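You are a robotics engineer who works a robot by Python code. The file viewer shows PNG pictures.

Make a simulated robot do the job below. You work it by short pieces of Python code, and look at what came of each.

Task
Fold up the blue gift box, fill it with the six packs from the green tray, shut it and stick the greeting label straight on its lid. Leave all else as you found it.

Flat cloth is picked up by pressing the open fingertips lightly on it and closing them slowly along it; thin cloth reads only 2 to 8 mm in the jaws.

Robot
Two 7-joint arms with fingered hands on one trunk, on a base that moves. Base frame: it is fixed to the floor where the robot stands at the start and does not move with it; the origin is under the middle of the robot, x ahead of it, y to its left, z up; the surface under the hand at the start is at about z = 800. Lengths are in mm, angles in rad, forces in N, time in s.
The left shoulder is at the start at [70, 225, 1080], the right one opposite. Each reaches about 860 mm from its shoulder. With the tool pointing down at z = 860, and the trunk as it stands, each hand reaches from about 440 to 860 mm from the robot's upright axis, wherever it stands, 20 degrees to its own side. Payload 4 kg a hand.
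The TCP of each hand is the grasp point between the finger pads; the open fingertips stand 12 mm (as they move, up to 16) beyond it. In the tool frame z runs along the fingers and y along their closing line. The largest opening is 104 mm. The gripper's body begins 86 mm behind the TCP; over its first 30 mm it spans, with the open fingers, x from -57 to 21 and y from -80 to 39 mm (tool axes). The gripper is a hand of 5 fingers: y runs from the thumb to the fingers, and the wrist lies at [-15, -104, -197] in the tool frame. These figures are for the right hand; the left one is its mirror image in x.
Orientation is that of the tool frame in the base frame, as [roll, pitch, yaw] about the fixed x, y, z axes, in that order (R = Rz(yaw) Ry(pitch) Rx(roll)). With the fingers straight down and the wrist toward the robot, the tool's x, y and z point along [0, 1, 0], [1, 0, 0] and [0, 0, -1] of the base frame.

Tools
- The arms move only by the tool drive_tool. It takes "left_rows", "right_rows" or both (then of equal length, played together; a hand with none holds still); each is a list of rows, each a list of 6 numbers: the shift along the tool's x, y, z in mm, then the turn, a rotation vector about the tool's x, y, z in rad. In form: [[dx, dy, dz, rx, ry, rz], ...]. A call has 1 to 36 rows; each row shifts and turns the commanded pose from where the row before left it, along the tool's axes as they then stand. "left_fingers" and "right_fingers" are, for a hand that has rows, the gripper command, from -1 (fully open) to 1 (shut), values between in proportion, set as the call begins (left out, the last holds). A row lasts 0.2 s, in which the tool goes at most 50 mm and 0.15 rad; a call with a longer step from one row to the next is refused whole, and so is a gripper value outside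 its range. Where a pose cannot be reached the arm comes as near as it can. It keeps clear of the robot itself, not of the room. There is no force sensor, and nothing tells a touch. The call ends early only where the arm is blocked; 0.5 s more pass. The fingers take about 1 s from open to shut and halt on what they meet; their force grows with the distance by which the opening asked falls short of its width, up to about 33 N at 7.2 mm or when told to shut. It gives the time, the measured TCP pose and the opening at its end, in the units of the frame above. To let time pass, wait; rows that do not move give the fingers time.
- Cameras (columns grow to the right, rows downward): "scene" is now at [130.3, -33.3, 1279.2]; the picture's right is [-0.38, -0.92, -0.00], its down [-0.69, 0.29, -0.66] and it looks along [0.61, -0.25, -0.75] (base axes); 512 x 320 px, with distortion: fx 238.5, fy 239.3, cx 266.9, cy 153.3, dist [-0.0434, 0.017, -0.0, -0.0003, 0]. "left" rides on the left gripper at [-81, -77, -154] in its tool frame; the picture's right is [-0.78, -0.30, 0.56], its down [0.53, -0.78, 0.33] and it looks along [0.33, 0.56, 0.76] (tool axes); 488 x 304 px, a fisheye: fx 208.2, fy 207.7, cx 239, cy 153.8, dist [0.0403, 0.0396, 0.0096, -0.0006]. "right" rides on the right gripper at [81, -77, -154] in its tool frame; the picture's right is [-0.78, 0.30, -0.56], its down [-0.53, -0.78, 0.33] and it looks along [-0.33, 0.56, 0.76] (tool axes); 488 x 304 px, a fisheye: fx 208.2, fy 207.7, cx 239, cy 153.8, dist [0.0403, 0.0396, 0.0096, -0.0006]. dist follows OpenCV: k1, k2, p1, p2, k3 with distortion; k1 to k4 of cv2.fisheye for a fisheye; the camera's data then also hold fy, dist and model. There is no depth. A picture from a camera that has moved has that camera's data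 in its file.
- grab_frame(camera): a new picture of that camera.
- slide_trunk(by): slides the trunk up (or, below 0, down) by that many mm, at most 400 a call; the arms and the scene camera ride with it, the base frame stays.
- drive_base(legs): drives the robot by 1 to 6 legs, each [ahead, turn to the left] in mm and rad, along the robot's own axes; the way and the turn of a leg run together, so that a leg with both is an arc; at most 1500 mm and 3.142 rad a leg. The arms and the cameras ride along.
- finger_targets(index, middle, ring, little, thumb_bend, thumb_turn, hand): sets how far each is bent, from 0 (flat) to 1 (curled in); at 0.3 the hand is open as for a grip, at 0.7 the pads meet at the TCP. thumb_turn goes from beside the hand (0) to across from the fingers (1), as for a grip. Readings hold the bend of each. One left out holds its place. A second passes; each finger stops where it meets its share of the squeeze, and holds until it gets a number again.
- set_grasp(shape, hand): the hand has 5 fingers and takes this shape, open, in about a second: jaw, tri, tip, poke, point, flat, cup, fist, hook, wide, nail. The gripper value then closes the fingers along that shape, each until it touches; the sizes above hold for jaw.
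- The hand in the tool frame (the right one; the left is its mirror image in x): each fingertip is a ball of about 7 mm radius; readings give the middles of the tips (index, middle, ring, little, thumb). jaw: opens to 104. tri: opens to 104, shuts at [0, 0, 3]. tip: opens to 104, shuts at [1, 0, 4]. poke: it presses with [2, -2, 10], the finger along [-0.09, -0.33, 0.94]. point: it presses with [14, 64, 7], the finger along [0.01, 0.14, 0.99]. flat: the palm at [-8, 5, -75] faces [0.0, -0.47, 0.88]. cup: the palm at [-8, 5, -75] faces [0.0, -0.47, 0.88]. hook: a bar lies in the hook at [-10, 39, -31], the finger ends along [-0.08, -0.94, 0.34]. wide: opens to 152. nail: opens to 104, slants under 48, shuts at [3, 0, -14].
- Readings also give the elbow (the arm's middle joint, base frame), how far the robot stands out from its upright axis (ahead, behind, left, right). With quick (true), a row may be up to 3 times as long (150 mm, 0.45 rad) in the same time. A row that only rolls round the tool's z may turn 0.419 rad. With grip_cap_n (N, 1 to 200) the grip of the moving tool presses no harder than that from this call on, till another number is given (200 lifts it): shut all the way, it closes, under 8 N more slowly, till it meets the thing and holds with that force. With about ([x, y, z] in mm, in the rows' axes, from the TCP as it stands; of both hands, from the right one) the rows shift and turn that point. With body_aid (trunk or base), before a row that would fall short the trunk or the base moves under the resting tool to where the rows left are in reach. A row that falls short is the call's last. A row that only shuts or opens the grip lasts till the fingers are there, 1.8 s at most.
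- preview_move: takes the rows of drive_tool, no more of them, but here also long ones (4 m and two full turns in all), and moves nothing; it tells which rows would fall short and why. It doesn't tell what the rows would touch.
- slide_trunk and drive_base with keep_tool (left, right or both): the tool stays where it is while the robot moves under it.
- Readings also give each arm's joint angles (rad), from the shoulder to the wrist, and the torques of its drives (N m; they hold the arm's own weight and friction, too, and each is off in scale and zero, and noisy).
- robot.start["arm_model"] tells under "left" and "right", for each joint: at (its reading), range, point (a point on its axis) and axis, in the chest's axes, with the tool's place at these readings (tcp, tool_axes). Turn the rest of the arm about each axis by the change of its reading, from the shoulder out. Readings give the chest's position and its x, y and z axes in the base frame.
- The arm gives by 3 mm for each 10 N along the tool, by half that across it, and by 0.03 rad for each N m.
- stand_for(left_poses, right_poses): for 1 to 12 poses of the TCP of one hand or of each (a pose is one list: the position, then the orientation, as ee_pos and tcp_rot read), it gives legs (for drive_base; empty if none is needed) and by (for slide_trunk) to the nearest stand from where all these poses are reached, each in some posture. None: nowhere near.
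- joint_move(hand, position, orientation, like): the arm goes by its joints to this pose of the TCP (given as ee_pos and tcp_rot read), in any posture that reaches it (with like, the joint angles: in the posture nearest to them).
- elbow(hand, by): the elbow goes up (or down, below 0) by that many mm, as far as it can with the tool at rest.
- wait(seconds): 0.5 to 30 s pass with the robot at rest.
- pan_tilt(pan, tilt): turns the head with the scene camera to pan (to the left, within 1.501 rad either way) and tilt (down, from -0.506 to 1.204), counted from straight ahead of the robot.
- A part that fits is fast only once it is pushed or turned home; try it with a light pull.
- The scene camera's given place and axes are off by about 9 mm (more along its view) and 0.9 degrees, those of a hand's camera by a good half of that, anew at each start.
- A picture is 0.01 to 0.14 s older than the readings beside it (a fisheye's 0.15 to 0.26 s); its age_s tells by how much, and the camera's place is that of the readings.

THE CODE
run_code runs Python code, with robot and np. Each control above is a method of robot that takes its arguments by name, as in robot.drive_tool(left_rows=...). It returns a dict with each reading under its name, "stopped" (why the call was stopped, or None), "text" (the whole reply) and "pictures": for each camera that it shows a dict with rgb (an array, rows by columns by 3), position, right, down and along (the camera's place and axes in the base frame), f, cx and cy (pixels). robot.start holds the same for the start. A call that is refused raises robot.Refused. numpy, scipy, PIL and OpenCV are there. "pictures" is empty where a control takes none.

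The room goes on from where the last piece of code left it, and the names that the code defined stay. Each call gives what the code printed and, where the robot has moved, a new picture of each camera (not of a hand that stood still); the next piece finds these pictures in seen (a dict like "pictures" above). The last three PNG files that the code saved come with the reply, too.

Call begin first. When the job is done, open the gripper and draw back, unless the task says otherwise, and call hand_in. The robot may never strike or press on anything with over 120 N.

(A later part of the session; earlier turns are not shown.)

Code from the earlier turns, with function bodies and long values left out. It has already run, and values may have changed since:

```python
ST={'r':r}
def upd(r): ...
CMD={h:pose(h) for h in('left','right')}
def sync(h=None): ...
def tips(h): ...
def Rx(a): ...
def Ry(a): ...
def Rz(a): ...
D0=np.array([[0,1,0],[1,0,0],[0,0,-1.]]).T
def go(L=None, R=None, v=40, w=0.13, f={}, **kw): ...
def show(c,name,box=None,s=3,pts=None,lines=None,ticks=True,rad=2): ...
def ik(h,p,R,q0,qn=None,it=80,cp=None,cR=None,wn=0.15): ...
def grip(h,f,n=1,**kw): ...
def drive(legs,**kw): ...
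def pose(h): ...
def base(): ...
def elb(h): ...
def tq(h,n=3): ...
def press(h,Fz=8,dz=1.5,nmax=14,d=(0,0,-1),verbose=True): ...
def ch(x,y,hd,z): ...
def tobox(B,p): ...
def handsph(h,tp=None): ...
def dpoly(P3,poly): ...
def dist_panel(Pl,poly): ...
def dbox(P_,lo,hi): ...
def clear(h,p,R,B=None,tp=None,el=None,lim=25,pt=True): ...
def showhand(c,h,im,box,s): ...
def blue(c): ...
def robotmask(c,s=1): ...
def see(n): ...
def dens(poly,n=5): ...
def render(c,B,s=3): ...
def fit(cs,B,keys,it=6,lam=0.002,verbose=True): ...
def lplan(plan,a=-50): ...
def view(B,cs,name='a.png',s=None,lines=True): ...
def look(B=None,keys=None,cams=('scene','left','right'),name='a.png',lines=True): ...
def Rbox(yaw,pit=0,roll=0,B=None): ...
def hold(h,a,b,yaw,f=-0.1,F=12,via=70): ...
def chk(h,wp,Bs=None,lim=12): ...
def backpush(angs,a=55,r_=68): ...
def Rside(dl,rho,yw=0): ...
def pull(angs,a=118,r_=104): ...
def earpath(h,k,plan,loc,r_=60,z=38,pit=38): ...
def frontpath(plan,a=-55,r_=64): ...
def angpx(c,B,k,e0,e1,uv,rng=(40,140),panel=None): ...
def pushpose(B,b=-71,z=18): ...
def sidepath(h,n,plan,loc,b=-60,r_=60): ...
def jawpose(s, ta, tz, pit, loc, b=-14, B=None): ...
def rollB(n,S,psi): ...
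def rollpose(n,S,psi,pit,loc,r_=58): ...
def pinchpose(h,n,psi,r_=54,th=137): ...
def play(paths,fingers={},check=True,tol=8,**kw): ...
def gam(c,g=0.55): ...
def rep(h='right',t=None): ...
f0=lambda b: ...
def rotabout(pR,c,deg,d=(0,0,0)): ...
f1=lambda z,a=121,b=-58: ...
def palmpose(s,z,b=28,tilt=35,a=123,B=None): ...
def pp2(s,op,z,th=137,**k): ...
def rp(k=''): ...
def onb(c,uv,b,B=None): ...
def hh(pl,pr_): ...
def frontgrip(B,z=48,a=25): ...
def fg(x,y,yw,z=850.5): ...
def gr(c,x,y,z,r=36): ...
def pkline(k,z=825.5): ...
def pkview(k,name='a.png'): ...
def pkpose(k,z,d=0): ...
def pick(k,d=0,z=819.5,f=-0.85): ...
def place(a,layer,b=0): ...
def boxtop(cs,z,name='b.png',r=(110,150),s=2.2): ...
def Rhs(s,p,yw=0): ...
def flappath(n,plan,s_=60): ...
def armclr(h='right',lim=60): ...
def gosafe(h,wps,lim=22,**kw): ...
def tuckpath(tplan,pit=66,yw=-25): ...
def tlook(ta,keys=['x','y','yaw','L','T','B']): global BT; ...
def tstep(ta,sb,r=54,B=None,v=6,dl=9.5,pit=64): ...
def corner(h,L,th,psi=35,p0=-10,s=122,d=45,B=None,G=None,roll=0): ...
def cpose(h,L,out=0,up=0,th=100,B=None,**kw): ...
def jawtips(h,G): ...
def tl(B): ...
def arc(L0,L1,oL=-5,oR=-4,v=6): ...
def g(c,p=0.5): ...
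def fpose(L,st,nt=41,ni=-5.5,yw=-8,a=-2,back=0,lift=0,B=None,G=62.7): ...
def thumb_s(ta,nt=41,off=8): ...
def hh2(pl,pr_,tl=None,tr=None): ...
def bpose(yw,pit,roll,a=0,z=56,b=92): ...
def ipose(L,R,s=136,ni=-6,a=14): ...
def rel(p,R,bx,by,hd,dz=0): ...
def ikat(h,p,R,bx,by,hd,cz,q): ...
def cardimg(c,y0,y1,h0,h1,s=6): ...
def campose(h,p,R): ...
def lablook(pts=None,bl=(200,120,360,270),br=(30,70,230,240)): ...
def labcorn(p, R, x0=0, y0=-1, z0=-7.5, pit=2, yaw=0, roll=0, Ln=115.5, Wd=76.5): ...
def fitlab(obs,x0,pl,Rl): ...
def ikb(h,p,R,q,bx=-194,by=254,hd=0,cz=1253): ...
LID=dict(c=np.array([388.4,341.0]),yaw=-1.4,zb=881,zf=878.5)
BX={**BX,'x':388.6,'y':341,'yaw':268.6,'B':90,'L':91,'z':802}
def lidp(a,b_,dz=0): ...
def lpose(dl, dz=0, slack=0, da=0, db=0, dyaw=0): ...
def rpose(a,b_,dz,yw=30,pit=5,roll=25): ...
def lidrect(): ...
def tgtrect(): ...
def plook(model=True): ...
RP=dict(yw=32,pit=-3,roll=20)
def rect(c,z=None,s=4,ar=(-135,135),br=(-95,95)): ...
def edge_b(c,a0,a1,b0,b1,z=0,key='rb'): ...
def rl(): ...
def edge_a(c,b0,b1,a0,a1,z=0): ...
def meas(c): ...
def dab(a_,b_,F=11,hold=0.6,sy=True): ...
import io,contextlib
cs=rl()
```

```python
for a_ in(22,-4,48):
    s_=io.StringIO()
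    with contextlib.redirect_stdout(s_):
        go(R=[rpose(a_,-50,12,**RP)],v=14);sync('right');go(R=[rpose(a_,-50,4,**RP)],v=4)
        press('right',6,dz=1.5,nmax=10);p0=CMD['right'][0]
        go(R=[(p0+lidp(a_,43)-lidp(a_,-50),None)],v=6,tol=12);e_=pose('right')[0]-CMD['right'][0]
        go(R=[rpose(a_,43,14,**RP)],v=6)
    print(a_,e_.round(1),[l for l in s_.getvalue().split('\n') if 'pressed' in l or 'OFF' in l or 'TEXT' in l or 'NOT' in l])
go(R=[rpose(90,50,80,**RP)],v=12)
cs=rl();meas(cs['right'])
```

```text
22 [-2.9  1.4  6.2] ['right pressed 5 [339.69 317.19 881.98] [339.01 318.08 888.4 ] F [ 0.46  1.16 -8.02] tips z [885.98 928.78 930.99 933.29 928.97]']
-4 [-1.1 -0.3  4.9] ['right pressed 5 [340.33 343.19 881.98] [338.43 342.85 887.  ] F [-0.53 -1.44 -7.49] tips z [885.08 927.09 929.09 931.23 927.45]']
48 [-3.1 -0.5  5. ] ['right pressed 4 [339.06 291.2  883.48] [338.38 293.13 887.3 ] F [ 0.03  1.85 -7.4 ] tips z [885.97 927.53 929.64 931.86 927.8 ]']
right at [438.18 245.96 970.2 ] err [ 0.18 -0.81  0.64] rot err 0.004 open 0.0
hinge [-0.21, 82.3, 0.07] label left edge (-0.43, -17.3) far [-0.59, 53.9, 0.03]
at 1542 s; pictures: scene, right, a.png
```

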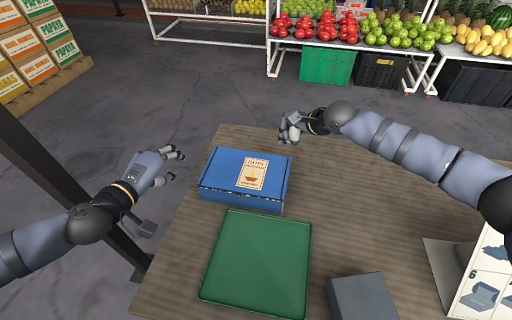

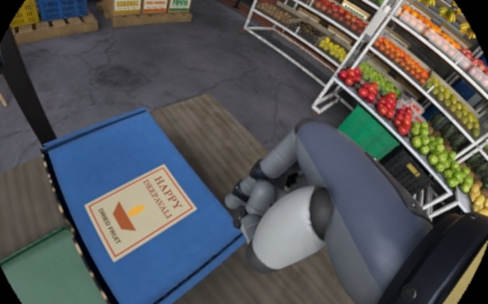

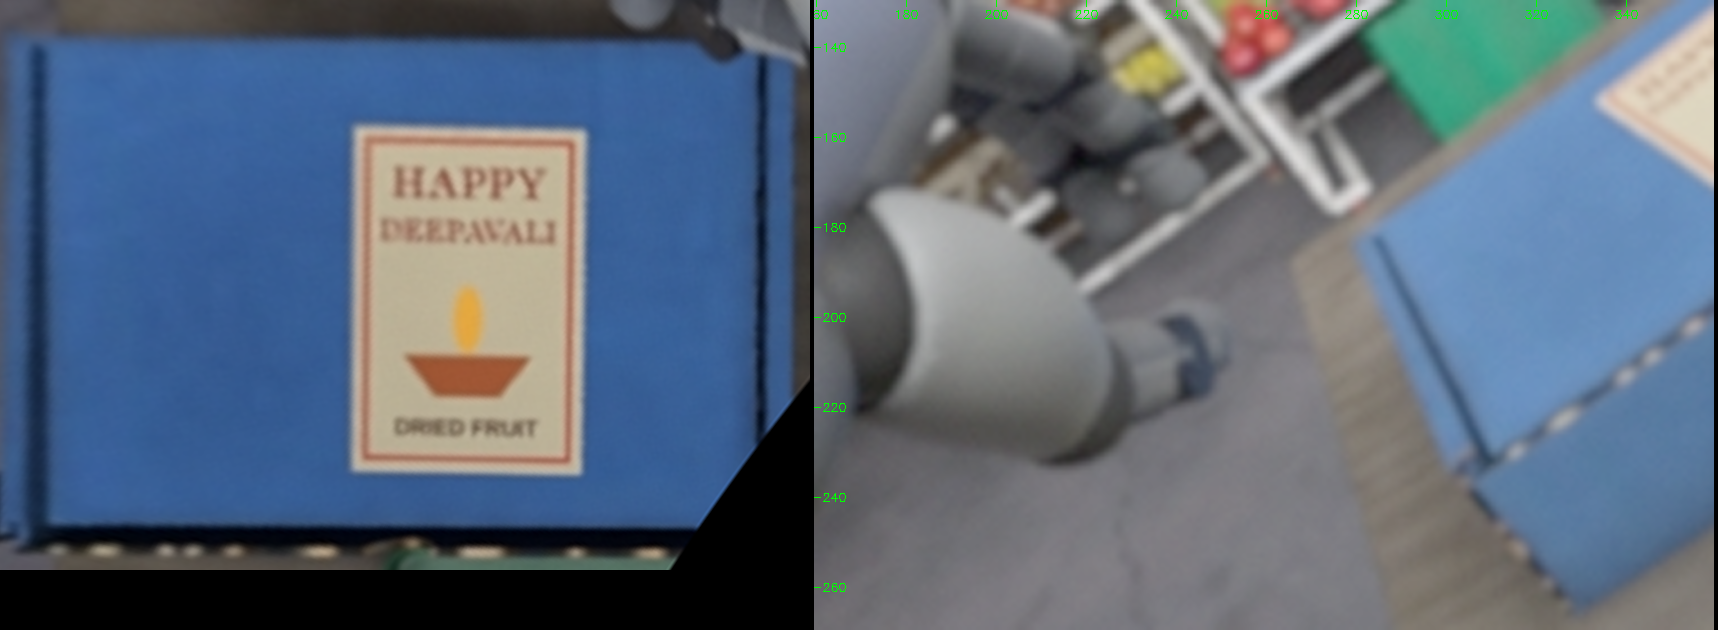

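```python
Rs=Rbox(55,25,15);ps=np.array([300,85,985.])-Rs@np.array([81,-77,-154.])
q=ST['r']['right_joint angles'];q,e,el,m=ik('right',ps,Rs,q,qn=q,it=60);print(ps,e,q,el,clear('right',ps,Rs,BX,el=el,lim=70,pt=False))
# left hand: side view from beyond the table's end
Rl=Rbox(-50,25,-15);pl3=np.array([305,600,960.])-Rl@np.array([-81,-77,-154.]);q=ST['r']['left_joint angles'];q,e,el,m=ik('left',pl3,Rl,q,qn=q,it=60);print(pl3,e,q,el,clear('left',pl3,Rl,BX,el=el,lim=70,pt=False))
cl=ST['cl']['left'];show(g(cl,.7),'a.png',(270,110,480,280),6)
```

```text
[414.87 176.12 863.73] 3.9231667801369856e-13 [ 0.74  0.37 -0.87  1.12  1.73 -0.73 -0.89] [  89.52 -140.24 1032.  ] ['table-idx 53', 'card2-forearm 60', 'card3-forearm 40', 'card4-forearm 39', 'card5-forearm 51', 'base-idx 62', 'B-mid 44', 'L-idx 37', 'Fep-idx 41', 'Bep-idx 25', 'Sp-idx 24', 'Rp-idx 28', 'Ip-idx 35', 'Lfp-idx 33']
[423.28 513.35 838.73] 4.6652159906147225e-07 [ 0.91  0.53 -0.63  0.3   2.04 -1.35 -1.62] [ 107.5   573.06 1089.78] ['table-thumb 27', 'base-idx 43', 'B-mid 31', 'L-idx 31', 'Fem-idx 44', 'Bem-idx 17', 'Sm-idx 15', 'Rm-idx 23', 'Im-idx 26', 'Lfm-idx 24']
at 1542 s; pictures: a.png
```

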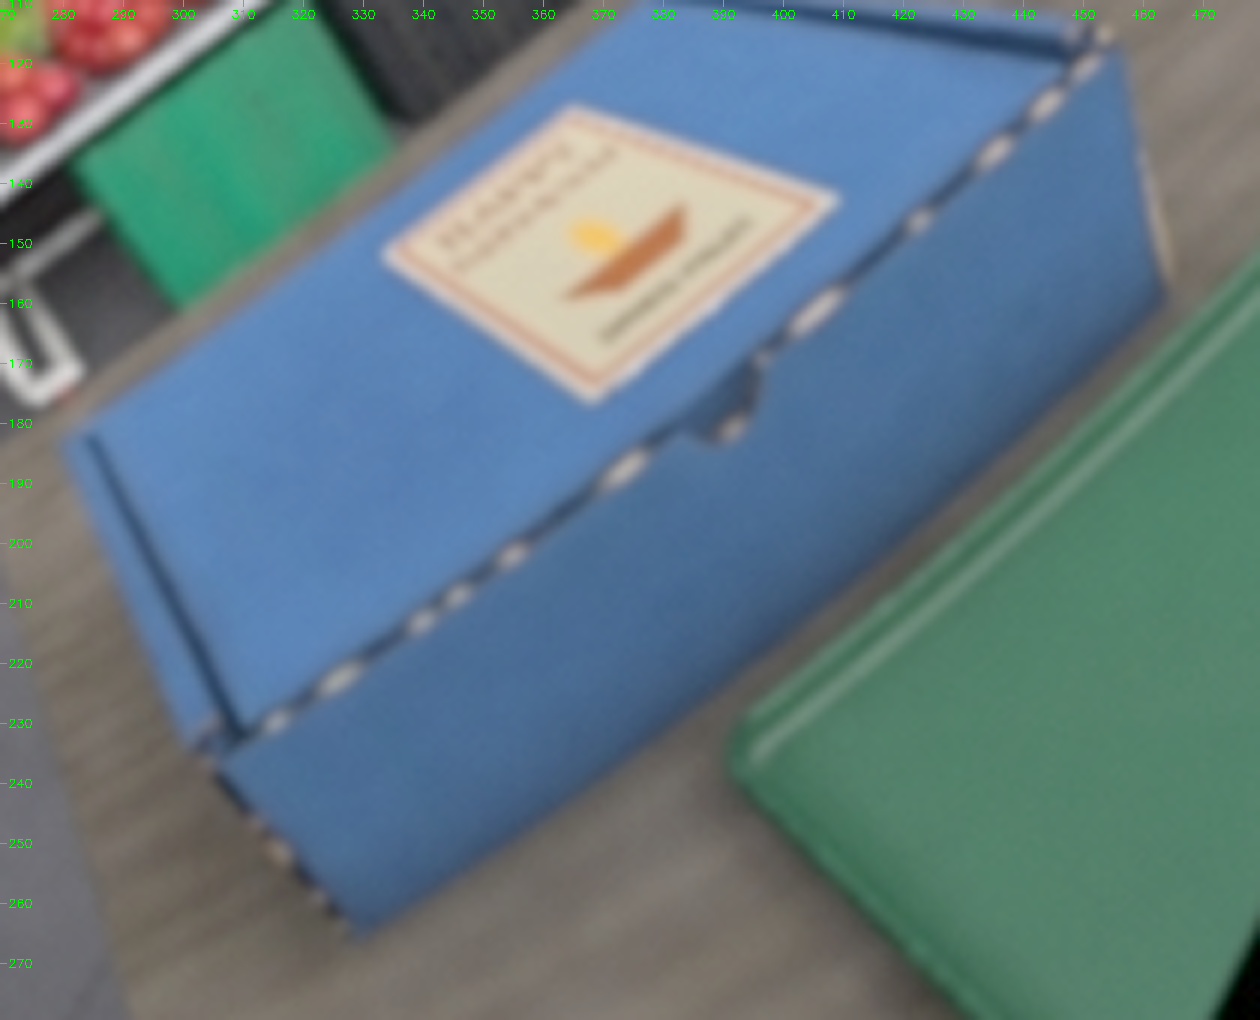

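```python
go(R=[(CMD['right'][0]+[-10,-40,60],None)],v=15);print(armclr('right',80))
cs=rl();meas(cs['right'])
drive([(-280,0)])
for h in('left','right'): upd(robot.set_grasp(shape='jaw',hand=h));grip(h,-1,2,grip_cap_n=200)
b,a=base();sync()
go(R=[(b+[540,-170,1030],Rz(15)@Ry(-25)@Rx(8)@D0)],v=25);print(armclr('right',80))
upd(robot.pan_tilt(pan=0.0,tilt=0.68));upd(robot.wait(seconds=15))
c=see('scene');print(pose('left')[0],pose('right')[0],ST['r']['left_opening'],ST['r']['right_opening'])
ref=np.array([[42,128,814],[282,128,814],[282,388,814],[42,388,814],[56.5,-55.1,871],[110,-195,801],[250,-188,1065]])
show(c,'a.png',(130,80,490,280),4,pts=ref,lines=[lidrect()])
show(see('right'),'b.png',(0,0,260,304),3.5)
```

```text
right at [ 429.99  205.42 1030.5 ] err [ 1.99 -1.35  0.94] rot err 0.004 open 0.0
(array([ 163., -171., 1182.]), ['card5-forearm 73'])
hinge [-0.05, 83.3, 0.11] label left edge (-0.24, -16.7) far [-0.61, 54.5, 0.04]
(array([-482.88,  194.51,    0.  ]), 0.5404492641276306) []
right at [  58.44   25.04 1030.2 ] err [1.22 0.5  0.2 ] rot err 0.006 open 95.6
(array([-270., -323., 1172.]), [])
[ -2.5  492.35 984.5 ] [  59.19   24.34 1031.4 ] 101.8 95.6
at 1568 s; pictures: scene, right, left, a.png, b.png
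```

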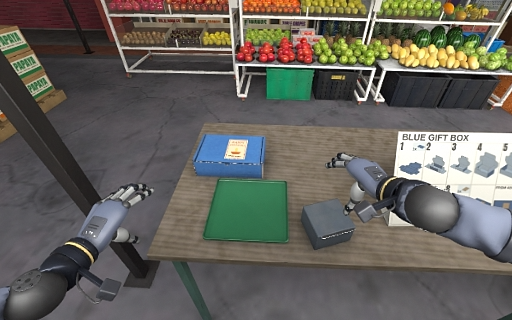

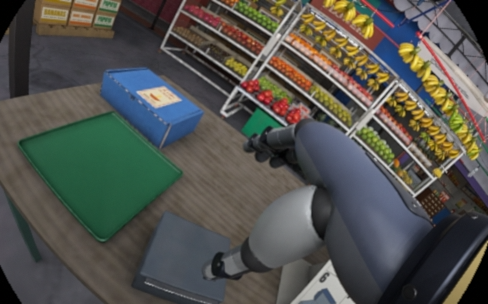

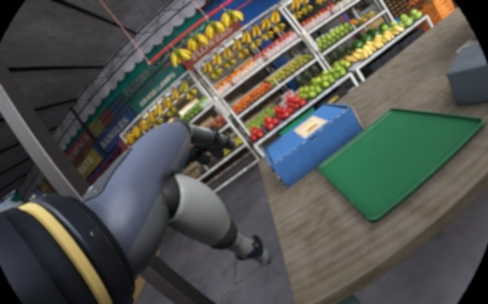

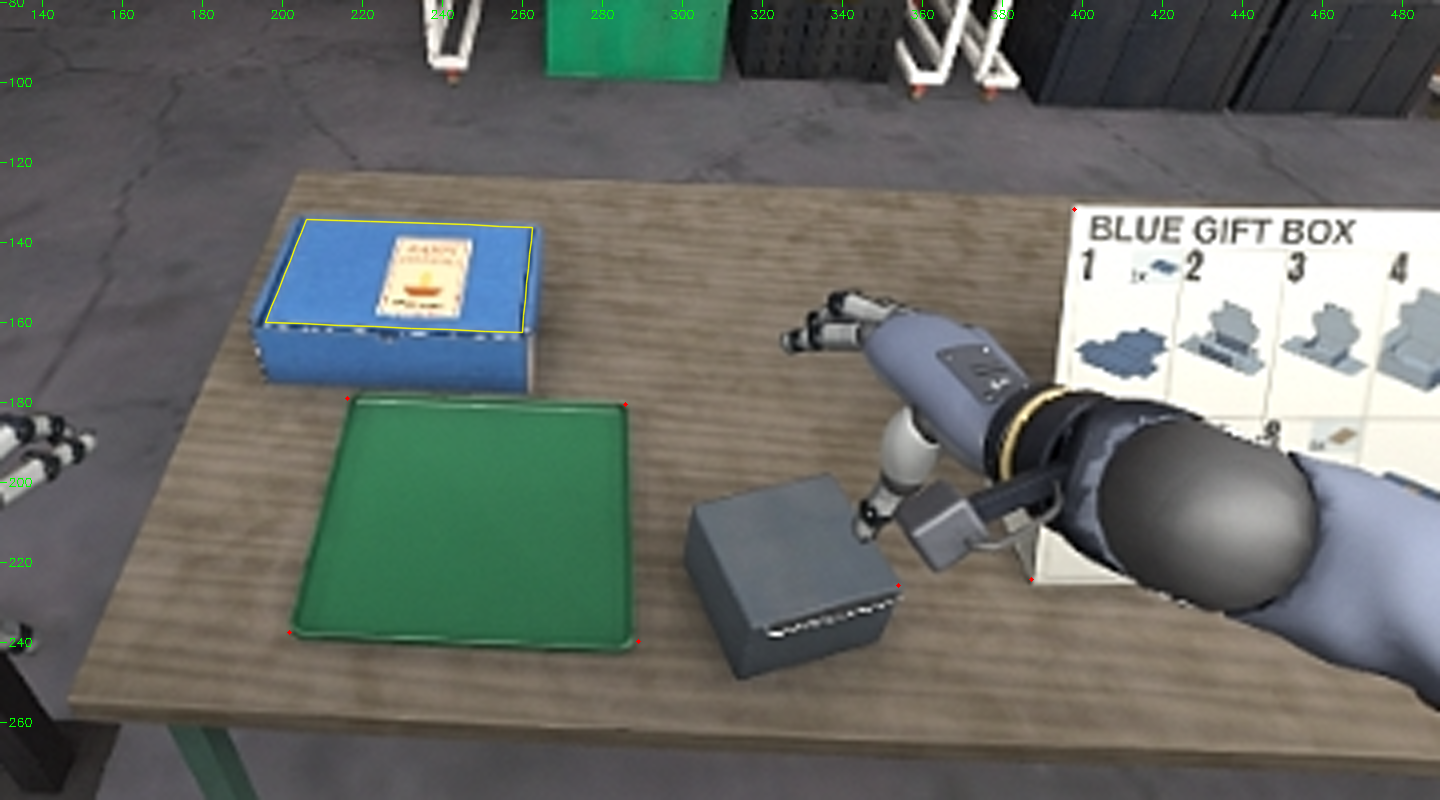

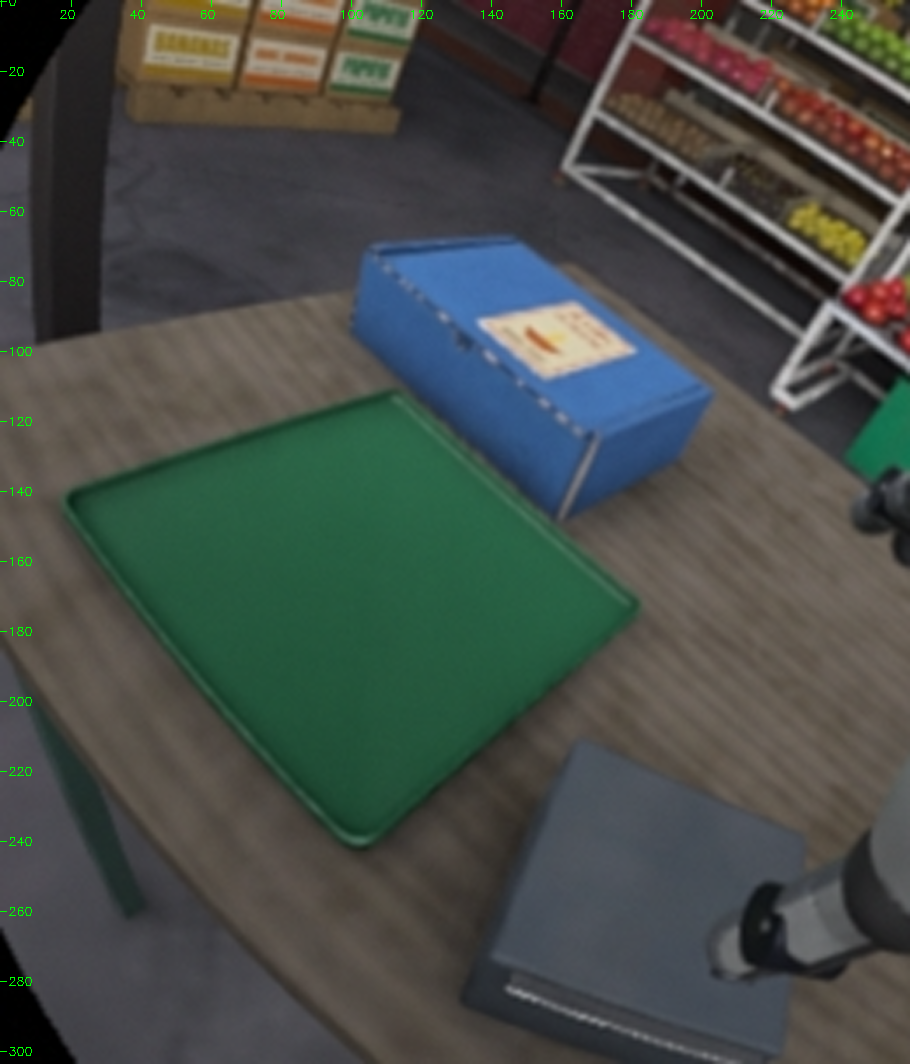

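Request:
hand_in()

```text
Handed in.
```

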